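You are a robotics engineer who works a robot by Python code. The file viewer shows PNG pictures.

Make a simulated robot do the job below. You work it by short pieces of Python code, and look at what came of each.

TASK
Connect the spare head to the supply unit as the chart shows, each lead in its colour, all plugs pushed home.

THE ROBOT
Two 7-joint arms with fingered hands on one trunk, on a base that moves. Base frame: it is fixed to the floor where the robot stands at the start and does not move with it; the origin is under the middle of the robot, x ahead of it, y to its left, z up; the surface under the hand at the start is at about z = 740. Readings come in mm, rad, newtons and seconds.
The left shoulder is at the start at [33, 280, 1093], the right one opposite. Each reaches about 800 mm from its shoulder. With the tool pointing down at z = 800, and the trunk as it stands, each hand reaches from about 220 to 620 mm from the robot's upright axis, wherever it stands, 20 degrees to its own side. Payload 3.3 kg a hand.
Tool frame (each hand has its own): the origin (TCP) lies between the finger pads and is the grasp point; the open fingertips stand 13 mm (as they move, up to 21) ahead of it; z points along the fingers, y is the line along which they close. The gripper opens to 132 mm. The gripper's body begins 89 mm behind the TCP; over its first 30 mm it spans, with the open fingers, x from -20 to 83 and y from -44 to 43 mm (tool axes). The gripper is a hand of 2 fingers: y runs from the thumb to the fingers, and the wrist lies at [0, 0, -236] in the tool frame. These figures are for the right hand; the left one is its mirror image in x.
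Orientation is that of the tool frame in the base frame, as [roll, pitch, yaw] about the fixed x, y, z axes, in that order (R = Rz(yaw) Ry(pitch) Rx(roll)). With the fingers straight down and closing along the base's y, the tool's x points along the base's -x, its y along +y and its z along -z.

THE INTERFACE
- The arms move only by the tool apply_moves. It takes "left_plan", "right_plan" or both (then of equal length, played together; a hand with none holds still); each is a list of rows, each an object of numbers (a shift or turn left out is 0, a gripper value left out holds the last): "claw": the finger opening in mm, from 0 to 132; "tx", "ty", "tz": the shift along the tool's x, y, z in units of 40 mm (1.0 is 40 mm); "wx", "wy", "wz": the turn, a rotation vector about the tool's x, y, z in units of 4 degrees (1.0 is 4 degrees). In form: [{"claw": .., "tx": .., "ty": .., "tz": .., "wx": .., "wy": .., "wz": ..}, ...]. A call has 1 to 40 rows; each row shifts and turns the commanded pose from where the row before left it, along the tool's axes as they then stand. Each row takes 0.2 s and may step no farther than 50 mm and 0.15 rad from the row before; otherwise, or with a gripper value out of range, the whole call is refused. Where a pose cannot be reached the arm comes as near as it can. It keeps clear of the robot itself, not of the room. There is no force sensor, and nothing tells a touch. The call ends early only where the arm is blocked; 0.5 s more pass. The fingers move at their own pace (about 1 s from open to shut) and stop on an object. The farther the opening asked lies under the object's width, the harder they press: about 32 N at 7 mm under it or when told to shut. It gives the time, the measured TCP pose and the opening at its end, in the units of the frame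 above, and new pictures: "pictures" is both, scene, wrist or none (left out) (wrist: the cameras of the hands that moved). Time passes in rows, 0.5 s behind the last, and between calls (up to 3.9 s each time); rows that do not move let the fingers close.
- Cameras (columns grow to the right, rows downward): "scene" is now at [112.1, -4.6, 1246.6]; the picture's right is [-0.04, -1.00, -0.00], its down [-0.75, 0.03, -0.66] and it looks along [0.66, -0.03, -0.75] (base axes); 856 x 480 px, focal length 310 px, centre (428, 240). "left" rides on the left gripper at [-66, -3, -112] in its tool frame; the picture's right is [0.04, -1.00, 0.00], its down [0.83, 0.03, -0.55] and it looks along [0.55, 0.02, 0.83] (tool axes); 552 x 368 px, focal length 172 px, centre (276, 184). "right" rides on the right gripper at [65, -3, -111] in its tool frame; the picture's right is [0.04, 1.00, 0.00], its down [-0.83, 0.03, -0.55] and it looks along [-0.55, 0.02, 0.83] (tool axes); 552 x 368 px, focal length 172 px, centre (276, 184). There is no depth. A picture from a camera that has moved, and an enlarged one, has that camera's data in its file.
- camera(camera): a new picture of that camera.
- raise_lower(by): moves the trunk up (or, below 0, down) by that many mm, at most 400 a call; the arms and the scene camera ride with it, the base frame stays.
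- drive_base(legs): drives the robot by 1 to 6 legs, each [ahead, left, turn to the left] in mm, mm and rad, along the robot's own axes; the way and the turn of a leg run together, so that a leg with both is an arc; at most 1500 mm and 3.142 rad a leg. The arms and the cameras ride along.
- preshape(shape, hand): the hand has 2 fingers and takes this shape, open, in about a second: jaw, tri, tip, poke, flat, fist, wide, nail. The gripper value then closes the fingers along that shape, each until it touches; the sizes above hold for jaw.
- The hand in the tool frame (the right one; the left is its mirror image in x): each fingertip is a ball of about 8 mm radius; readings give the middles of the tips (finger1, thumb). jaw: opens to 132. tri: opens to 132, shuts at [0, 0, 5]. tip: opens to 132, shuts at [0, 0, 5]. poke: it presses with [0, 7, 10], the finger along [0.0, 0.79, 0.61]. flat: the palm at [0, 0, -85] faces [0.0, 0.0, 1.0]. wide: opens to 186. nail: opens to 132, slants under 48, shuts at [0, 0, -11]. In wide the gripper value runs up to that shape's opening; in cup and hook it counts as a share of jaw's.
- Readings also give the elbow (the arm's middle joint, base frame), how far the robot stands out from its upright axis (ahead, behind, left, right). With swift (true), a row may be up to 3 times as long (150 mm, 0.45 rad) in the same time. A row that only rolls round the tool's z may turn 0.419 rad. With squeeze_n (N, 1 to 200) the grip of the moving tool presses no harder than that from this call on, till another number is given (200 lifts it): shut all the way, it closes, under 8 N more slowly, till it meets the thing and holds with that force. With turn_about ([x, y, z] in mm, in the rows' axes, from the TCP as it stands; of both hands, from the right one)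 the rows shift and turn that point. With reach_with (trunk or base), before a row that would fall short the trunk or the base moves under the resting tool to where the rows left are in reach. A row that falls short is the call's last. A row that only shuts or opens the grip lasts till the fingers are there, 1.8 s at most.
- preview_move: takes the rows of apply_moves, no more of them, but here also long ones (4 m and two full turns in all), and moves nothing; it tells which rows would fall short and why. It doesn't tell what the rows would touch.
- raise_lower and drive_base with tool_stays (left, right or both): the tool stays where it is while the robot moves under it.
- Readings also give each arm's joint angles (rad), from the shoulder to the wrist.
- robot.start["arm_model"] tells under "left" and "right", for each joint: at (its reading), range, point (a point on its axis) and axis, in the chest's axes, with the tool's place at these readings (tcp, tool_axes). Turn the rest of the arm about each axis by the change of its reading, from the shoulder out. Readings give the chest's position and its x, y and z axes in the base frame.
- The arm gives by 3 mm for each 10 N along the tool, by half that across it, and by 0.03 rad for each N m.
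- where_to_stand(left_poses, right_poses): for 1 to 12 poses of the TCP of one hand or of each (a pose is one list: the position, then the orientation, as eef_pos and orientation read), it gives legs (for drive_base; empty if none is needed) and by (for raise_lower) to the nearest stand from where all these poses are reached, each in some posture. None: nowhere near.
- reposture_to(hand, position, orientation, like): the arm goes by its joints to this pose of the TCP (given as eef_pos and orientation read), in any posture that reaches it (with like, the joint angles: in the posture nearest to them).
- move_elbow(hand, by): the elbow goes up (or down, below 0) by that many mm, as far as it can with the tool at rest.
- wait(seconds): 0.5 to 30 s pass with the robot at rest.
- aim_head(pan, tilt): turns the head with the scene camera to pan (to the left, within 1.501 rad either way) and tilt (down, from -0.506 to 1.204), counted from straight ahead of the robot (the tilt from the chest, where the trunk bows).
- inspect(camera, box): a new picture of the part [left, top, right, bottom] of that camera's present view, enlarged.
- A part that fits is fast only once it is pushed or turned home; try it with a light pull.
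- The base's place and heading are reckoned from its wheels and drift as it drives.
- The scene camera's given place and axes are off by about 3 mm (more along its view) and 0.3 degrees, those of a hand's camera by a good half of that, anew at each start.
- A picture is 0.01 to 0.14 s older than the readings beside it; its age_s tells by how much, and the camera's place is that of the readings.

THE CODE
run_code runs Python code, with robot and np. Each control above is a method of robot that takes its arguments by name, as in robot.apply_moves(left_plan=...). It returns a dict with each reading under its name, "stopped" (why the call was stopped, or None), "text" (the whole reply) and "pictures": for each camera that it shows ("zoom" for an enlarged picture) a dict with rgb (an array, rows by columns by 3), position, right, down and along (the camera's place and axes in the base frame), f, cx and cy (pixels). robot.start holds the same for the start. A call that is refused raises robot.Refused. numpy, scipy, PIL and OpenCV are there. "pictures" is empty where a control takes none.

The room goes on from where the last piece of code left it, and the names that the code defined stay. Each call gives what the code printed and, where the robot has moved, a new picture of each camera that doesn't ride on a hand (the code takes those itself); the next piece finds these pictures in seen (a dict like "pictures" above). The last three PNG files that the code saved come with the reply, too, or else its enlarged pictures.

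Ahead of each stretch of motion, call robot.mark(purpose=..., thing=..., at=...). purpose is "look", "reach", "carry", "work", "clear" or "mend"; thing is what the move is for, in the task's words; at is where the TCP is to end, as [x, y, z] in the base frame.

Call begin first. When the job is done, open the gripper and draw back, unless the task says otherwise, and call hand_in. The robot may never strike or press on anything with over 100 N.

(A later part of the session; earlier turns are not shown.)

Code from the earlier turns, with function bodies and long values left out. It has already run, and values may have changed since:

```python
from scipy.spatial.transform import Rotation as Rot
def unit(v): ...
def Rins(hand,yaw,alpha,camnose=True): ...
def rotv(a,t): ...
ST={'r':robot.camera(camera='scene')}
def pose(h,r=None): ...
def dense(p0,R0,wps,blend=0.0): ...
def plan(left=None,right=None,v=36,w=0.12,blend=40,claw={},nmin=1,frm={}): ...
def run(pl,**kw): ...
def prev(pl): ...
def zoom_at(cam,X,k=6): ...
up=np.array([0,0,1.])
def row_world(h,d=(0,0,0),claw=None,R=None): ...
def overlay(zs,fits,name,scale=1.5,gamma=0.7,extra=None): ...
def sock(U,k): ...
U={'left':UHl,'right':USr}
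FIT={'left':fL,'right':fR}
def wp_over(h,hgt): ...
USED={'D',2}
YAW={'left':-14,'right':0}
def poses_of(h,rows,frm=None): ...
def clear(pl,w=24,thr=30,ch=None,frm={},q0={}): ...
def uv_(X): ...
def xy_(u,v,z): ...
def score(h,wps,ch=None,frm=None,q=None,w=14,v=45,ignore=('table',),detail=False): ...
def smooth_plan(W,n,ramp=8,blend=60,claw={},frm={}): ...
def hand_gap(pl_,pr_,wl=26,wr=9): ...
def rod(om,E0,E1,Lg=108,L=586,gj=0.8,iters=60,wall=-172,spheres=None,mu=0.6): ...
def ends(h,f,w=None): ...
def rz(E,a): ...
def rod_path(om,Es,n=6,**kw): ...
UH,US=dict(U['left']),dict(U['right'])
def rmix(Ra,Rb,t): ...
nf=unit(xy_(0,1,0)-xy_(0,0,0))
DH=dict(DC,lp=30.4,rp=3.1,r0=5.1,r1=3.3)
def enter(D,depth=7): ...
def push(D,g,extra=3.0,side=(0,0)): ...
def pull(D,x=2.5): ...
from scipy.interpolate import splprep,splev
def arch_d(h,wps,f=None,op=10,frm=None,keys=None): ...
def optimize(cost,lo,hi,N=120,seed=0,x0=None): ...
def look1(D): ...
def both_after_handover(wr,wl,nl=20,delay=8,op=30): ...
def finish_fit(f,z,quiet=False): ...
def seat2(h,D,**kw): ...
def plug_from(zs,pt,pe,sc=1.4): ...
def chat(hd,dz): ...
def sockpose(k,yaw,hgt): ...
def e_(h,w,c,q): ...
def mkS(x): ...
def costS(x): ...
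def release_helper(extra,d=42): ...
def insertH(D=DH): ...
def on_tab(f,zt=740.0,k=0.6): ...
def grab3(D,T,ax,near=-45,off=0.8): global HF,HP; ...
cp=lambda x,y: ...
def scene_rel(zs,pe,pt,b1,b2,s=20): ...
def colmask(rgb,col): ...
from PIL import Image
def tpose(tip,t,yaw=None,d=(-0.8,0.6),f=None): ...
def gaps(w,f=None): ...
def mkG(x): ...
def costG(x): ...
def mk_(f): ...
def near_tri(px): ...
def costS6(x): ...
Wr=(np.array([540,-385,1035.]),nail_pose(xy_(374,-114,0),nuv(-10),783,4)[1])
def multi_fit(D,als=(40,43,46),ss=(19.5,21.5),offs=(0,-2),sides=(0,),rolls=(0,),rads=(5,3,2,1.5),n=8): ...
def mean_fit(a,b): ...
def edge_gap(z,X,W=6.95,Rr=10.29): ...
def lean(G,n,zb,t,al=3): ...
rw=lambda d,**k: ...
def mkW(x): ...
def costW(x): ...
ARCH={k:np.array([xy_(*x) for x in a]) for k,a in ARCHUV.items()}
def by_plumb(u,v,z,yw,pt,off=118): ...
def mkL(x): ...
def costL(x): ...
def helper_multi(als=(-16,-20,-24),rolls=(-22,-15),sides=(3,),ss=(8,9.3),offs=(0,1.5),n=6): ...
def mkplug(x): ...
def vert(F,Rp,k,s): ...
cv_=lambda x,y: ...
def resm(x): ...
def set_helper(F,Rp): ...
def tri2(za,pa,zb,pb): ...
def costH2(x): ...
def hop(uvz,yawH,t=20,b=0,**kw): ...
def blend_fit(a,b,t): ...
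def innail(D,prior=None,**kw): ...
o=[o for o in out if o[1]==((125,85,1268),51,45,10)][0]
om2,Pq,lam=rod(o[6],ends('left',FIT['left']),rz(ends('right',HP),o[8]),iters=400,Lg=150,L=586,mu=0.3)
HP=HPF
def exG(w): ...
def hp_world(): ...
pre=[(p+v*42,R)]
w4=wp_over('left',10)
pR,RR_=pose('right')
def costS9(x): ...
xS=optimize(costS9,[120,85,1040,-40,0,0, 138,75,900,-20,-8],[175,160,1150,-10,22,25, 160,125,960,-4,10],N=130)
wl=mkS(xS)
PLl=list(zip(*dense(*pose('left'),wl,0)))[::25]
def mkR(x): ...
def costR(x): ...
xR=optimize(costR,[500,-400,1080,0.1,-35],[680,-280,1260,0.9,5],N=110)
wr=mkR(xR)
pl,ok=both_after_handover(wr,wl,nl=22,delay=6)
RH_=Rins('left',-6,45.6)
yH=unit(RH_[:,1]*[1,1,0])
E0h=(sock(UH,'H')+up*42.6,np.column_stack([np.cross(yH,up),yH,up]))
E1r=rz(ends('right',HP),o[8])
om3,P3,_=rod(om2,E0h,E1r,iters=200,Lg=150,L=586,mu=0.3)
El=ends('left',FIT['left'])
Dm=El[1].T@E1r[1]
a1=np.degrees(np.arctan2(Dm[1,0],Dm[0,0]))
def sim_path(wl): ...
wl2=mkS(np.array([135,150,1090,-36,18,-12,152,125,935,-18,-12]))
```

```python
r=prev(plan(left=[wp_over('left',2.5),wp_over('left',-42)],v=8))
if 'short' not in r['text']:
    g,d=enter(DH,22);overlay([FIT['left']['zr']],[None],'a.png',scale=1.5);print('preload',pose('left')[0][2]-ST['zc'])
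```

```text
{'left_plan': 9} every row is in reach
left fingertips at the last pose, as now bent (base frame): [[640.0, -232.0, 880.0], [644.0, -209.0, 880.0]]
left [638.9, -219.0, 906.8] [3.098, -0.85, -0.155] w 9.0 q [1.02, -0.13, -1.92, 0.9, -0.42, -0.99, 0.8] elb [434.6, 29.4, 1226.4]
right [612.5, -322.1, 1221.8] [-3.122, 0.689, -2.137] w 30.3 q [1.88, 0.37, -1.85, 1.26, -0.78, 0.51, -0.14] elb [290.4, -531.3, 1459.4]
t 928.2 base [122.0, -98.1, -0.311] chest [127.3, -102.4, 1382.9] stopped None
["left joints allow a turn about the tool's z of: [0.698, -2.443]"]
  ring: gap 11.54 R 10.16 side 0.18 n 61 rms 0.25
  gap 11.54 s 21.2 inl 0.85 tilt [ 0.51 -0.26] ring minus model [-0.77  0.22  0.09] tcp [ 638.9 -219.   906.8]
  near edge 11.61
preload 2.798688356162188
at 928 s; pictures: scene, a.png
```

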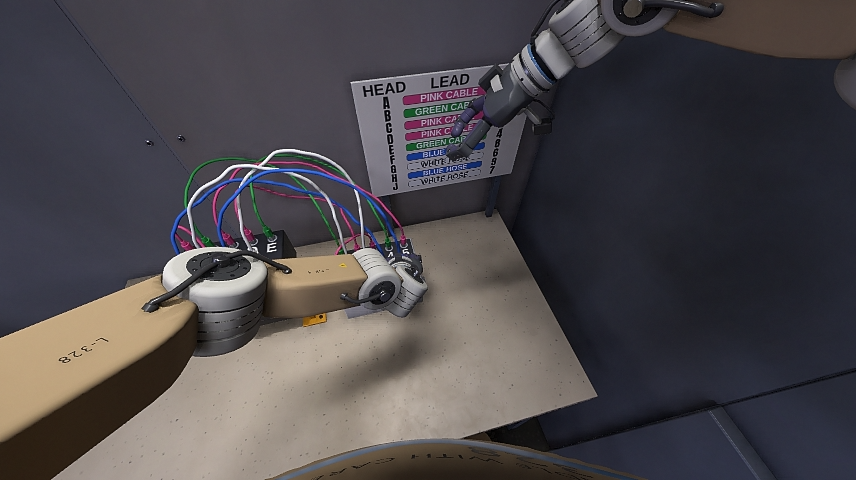

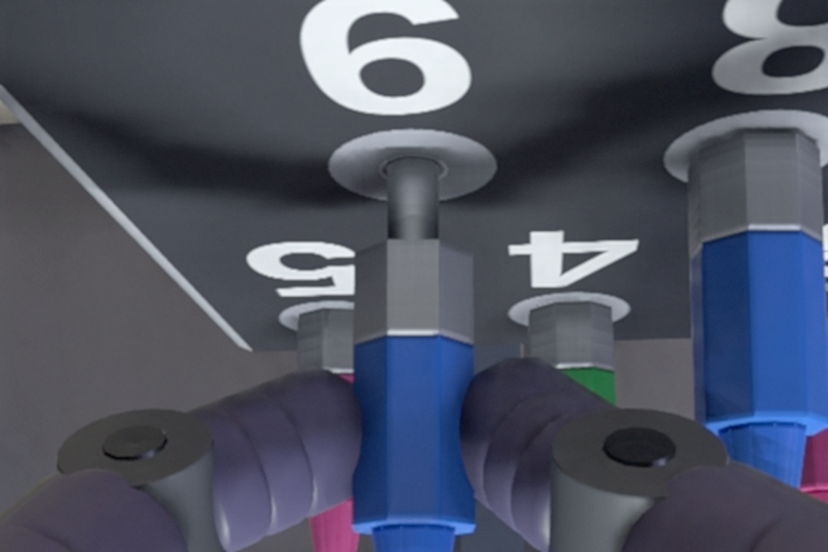

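```python
X9=sock(U['left'],9);g,d=push(DH,11.6,extra=4.5);zP=zoom_at('left',X9+up*8,6);print(edge_gap(zP,X9));ims=[zP];pre_=pose('left')[0][2]-ST['zc']
if g<0.7:
    g,d=pull(DH,4.4+0.5*(6.5-pre_));zQ=zoom_at('left',X9+up*8,6);print(edge_gap(zQ,X9));ims.append(zQ)
overlay(ims,[None]*len(ims),'a.png',scale=1.5)
```

```text
left [639.0, -219.9, 893.4] [3.097, -0.856, -0.154] w 9.2 q [0.99, -0.16, -1.96, 0.81, -0.36, -0.95, 0.77] elb [423.4, 23.6, 1218.9]
right [611.2, -322.0, 1221.4] [-3.121, 0.689, -2.137] w 30.3 q [1.88, 0.37, -1.85, 1.26, -0.78, 0.51, -0.14] elb [290.0, -531.4, 1460.6]
t 929.9 base [122.0, -98.1, -0.311] chest [125.7, -101.9, 1382.7] stopped None
["left joints allow a turn about the tool's z of: [0.349, -1.92]"]
  ring: gap -0.76 R 10.09 side 0.07 n 61 rms 0.26
  gap -0.76 s 20.5 inl 0.72 tilt [-0.95  0.29] ring minus model [-1.86 -0.4  -0.39] tcp [ 639.  -219.9  893.4]
  near edge -0.88
  preload 5.5
(np.float64(-0.054353547381697176), np.float64(-0.945646452618317))
left [639.9, -219.4, 894.9] [3.101, -0.845, -0.164] w 9.0 q [1.0, -0.15, -1.94, 0.85, -0.39, -0.96, 0.78] elb [427.5, 27.5, 1220.6]
right [613.1, -322.1, 1222.1] [-3.122, 0.689, -2.137] w 30.3 q [1.88, 0.38, -1.84, 1.27, -0.78, 0.5, -0.14] elb [289.0, -529.6, 1460.9]
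t 930.8 base [122.0, -98.1, -0.311] chest [128.7, -102.0, 1382.3] stopped None
["left joints allow a turn about the tool's z of: [0.698, -2.269]"]
  ring: gap -0.22 R 10.11 side 0.12 n 61 rms 0.23
  gap -0.22 s 21.6 inl 0.80 tilt [ 2.52 -0.29] ring minus model [-0.44 -0.09 -0.45] tcp [ 639.9 -219.4  894.9]
  near edge 0.08
  pull 3.4
(np.float64(-0.0933399941853903), np.float64(-0.5066600058146253))
at 931 s; pictures: scene, a.png
```

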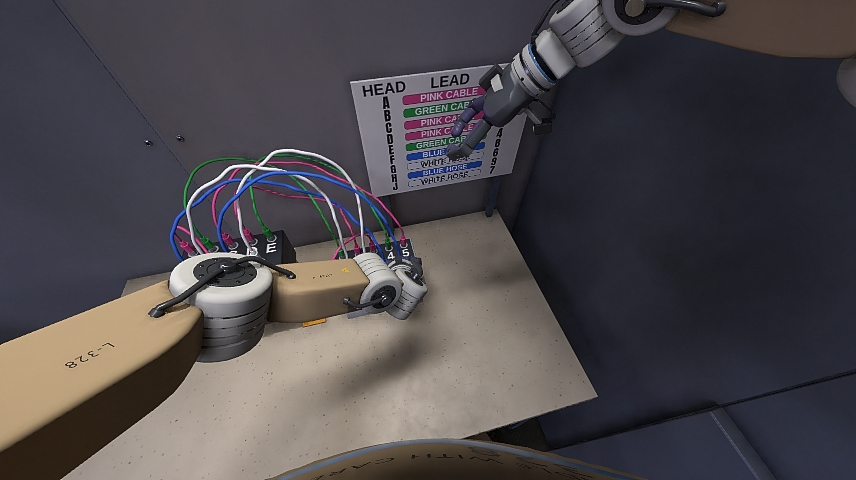

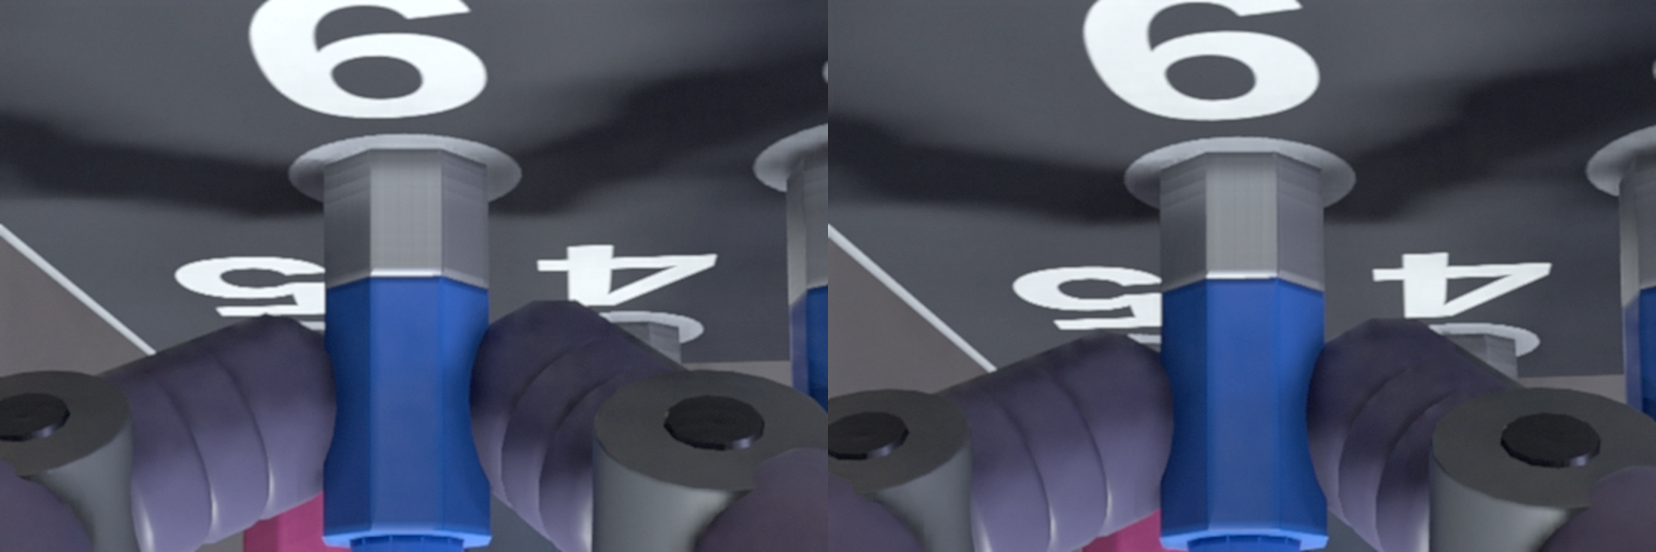

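```python
zQ3=zoom_at('left',X9+up*8,6);eg=edge_gap(zQ3,X9);print(eg);USED.add(9)
p,R=pose('left');p=np.array([p[0],p[1],ST['zc']-3.2]);WL=(xy_(70,245,925),Rins('left',-22,42))
wl=[(p+nf*24+up*11,R),(xy_(132,150,930),rmix(R,WL[1],0.3)),WL]
pl=plan(left=wl,v=28,blend=36,frm={'left':(p,R)});pl['left_plan']=[row_world('left',(0,0,-3.2)),{'claw':19}]+pl['left_plan'];pl['left_plan'][5]['claw']=45
clear(pl,w=18);r=prev(pl);print({k:round(arch_d('left',wl,None,22,keys=[k]),1) for k in ARCH})
if 'short' not in r['text'] and eg[0]<0.4:
    robot.mark(purpose='clear',thing='blue hose plug in supply socket 9',at=WL[0].tolist());run(pl)
    zs=zoom_at('scene',xy_(-50,40,1030),2.3);overlay([zs],[None],'a.png',scale=2.0,gamma=0.8)
    zl=zoom_at('left',xy_(81,30,885),5.0);overlay([zl],[None],'b.png',scale=2.6,gamma=0.8)
```

```text
(np.float64(-0.0933399941853903), np.float64(-0.5066600058146253))
left margin 0.23 {'supply': (8.9, 0, 0), 'plug8': (-5.0, 1, 2), 'plug7': (29.4, 0, 3), 'plug9': (-0.2, 1, 8)} end q [0.95, 0.16, -2.04, 1.81, -0.6, -1.57, 1.01] elb [ 454.  112. 1202.]
{'left_plan': 11} every row is in reach
left fingertips at the last pose, as now bent (base frame): [[466.0, -143.0, 921.0], [474.0, -122.0, 921.0]]
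{'A3': np.float64(64.0), 'F8': np.float64(3.6), 'J7': np.float64(33.6), 'G6': np.float64(64.9)}
left [468.3, -130.2, 922.9] [-3.135, -0.839, -0.386] w 44.7 q [0.93, 0.17, -2.01, 1.82, -0.62, -1.59, 1.0] elb [448.0, 114.9, 1200.4]
right [612.6, -321.8, 1221.7] [-3.12, 0.686, -2.136] w 30.3 q [1.88, 0.37, -1.85, 1.26, -0.78, 0.51, -0.14] elb [288.4, -531.8, 1459.9]
t 934.5 base [122.0, -98.1, -0.311] chest [126.2, -101.0, 1381.4] stopped None
["left joints allow a turn about the tool's z of: [4.538, -3.491]"]
at 935 s; pictures: scene, a.png, b.png
```

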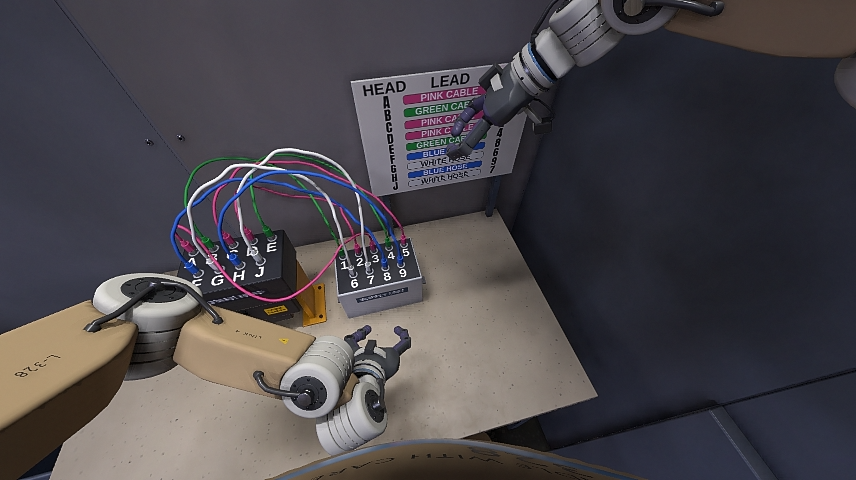

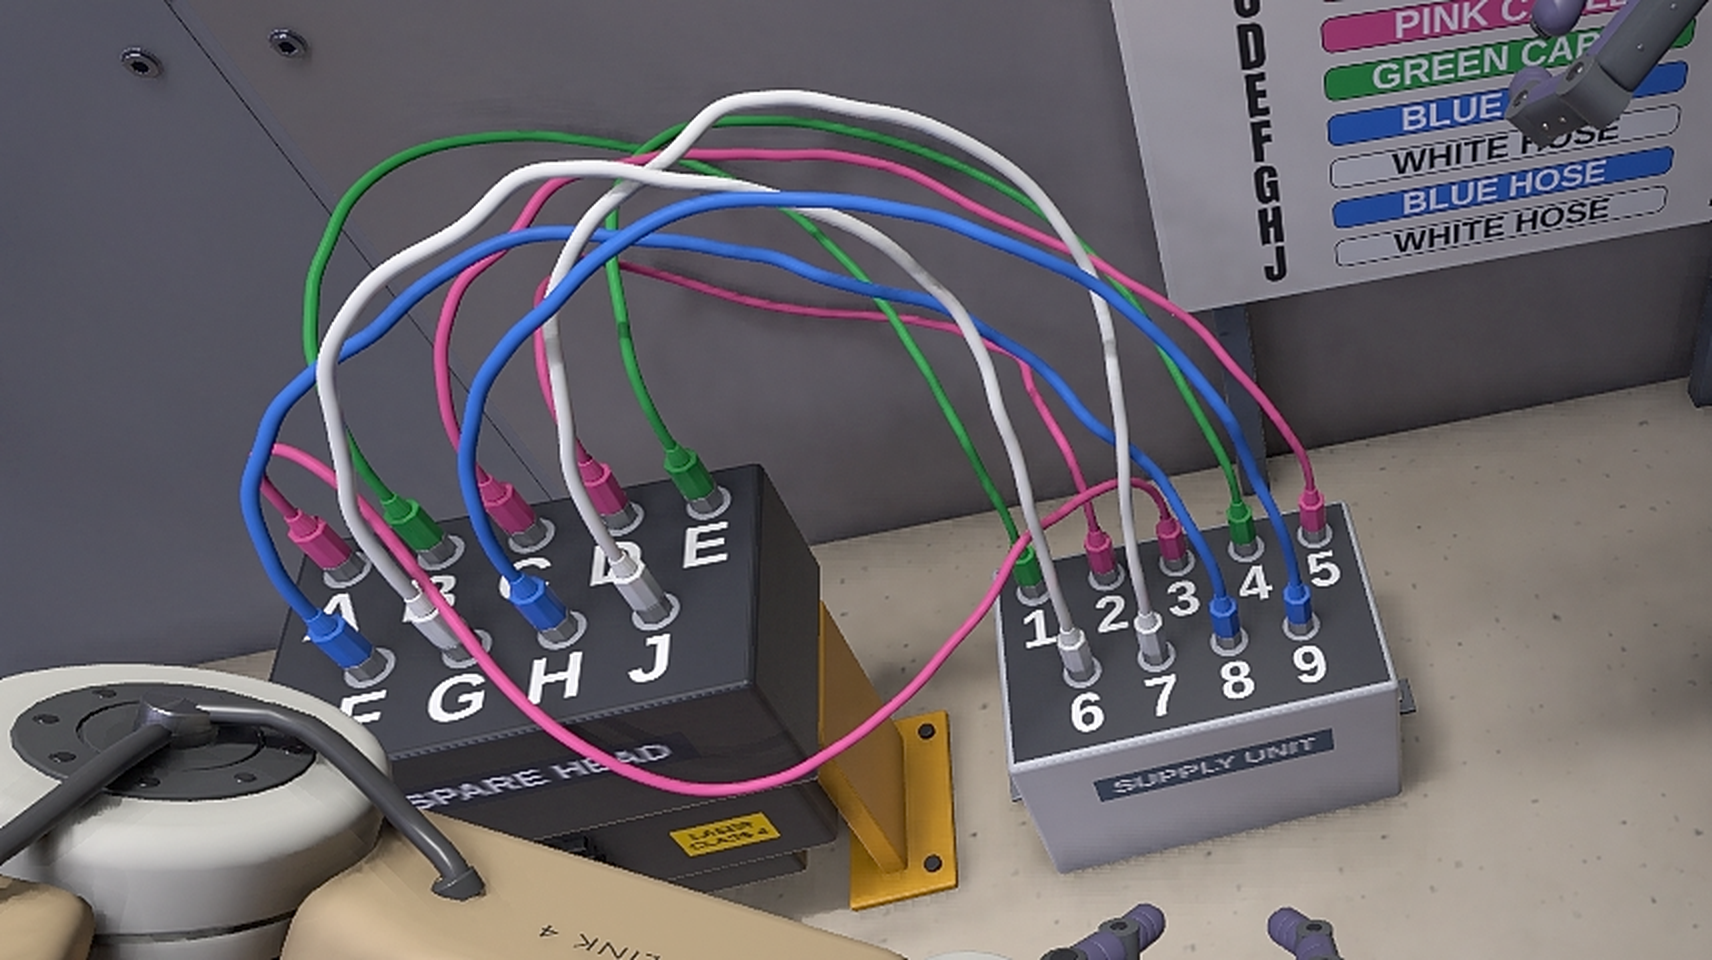

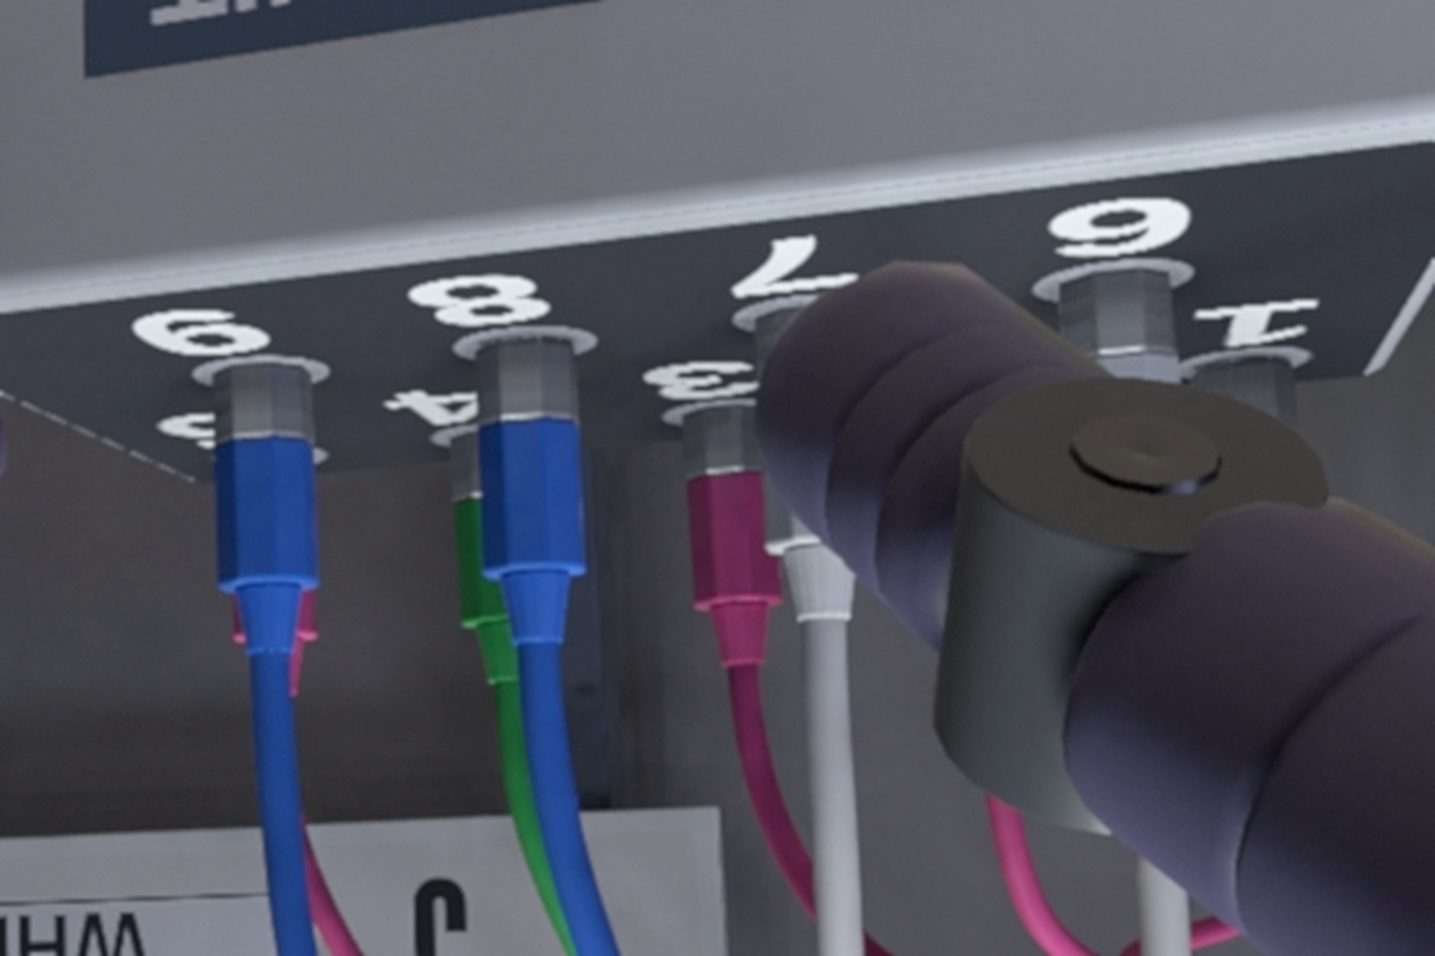

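```python
za=zoom_at('scene',xy_(-205,30,1005),6);zb=zoom_at('scene',xy_(81,30,885),6)
overlay([za],[None],'a.png',scale=2.0,gamma=0.8)
Image.fromarray((255*(zb['rgb']/255.)**0.8).astype(np.uint8)).crop((150,60,706,420)).resize((1668,1080),Image.LANCZOS).save('b.png')
zc=zoom_at('right',xy_(81,30,885),5);overlay([zc],[None],'c.png',scale=2.4,gamma=0.8)
print(ST['r']['left_grip_width'],ST['r']['right_grip_width'])
```

```text
44.7 30.3
at 935 s; pictures: a.png, b.png, c.png
```

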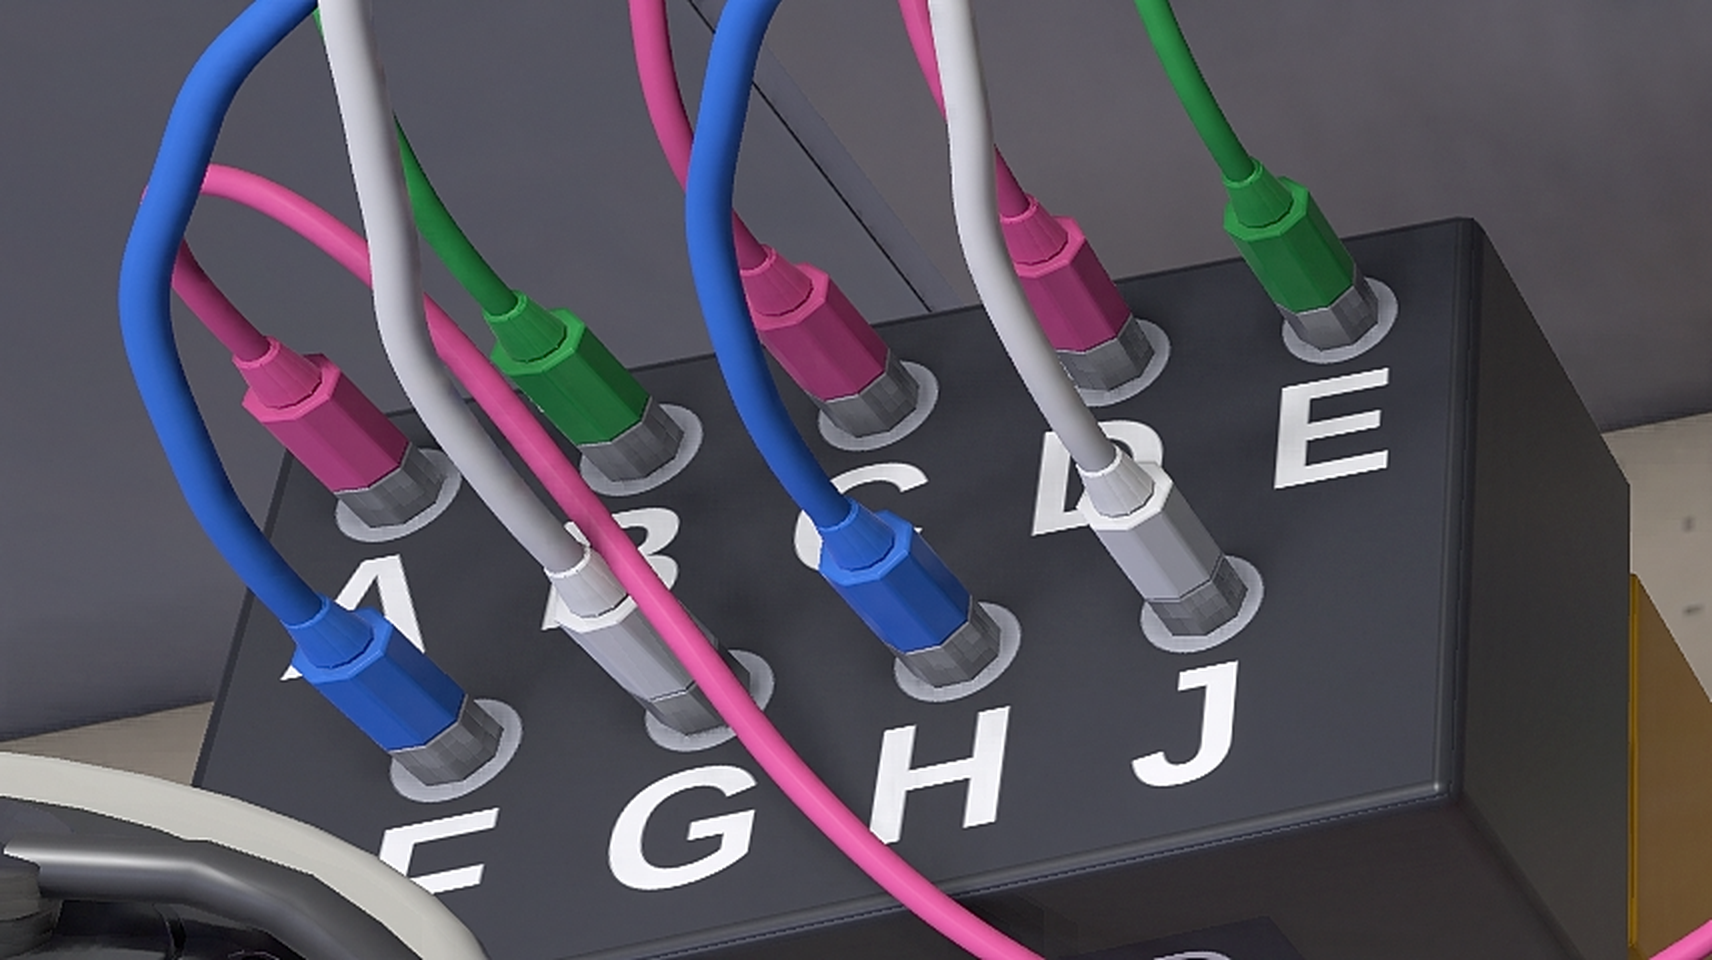

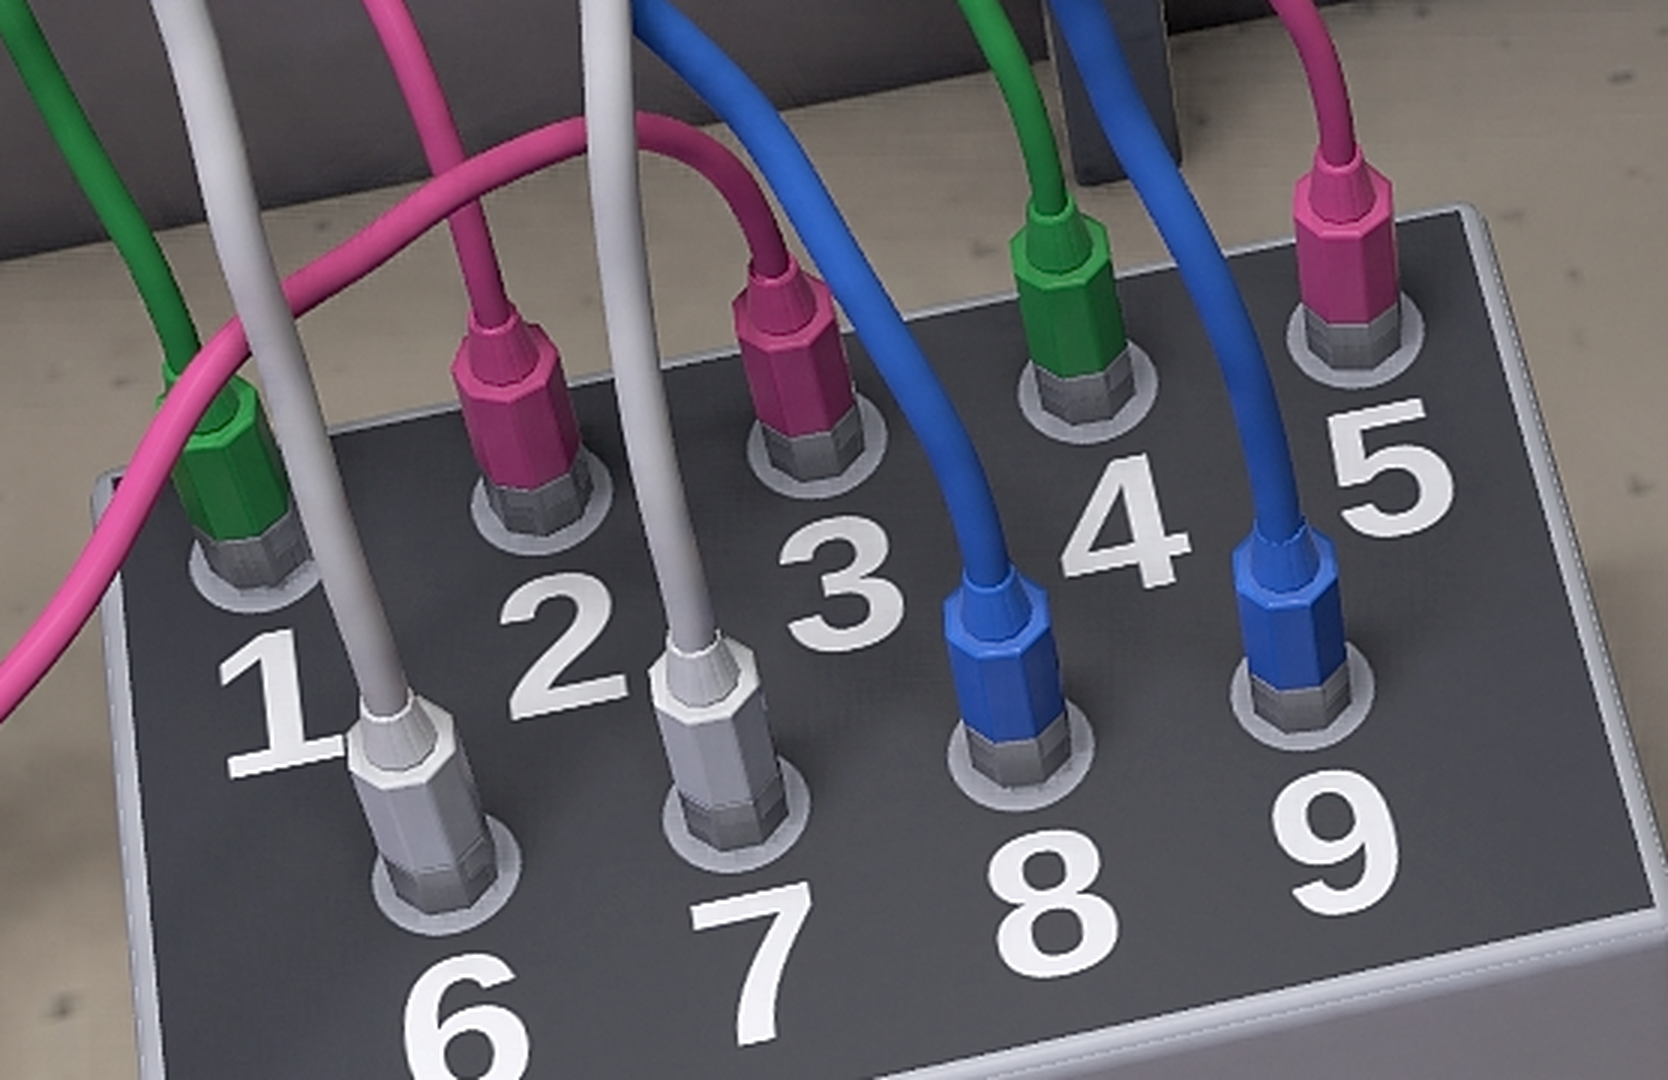

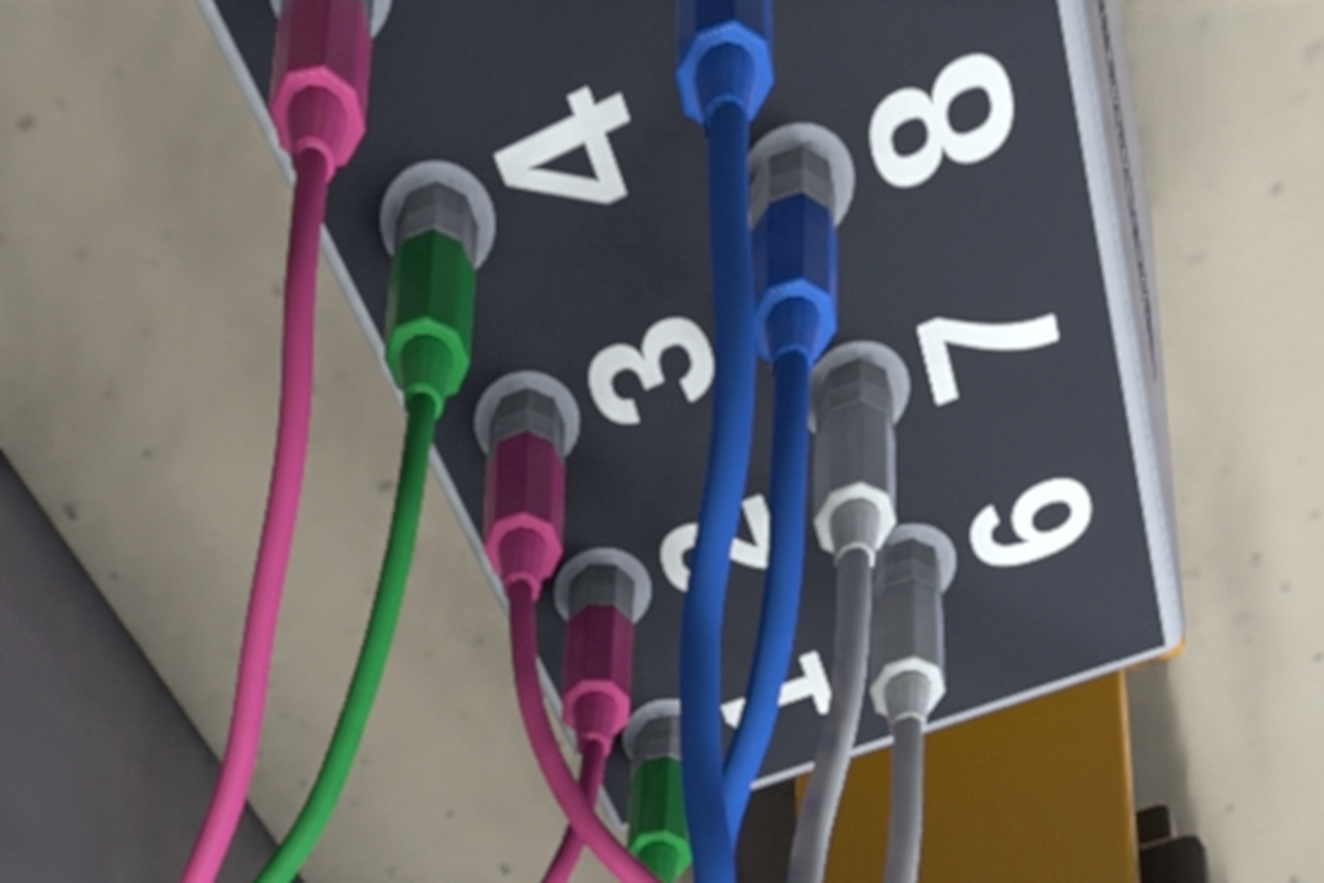

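Request:
hand_in()

```text
Handed in.
```

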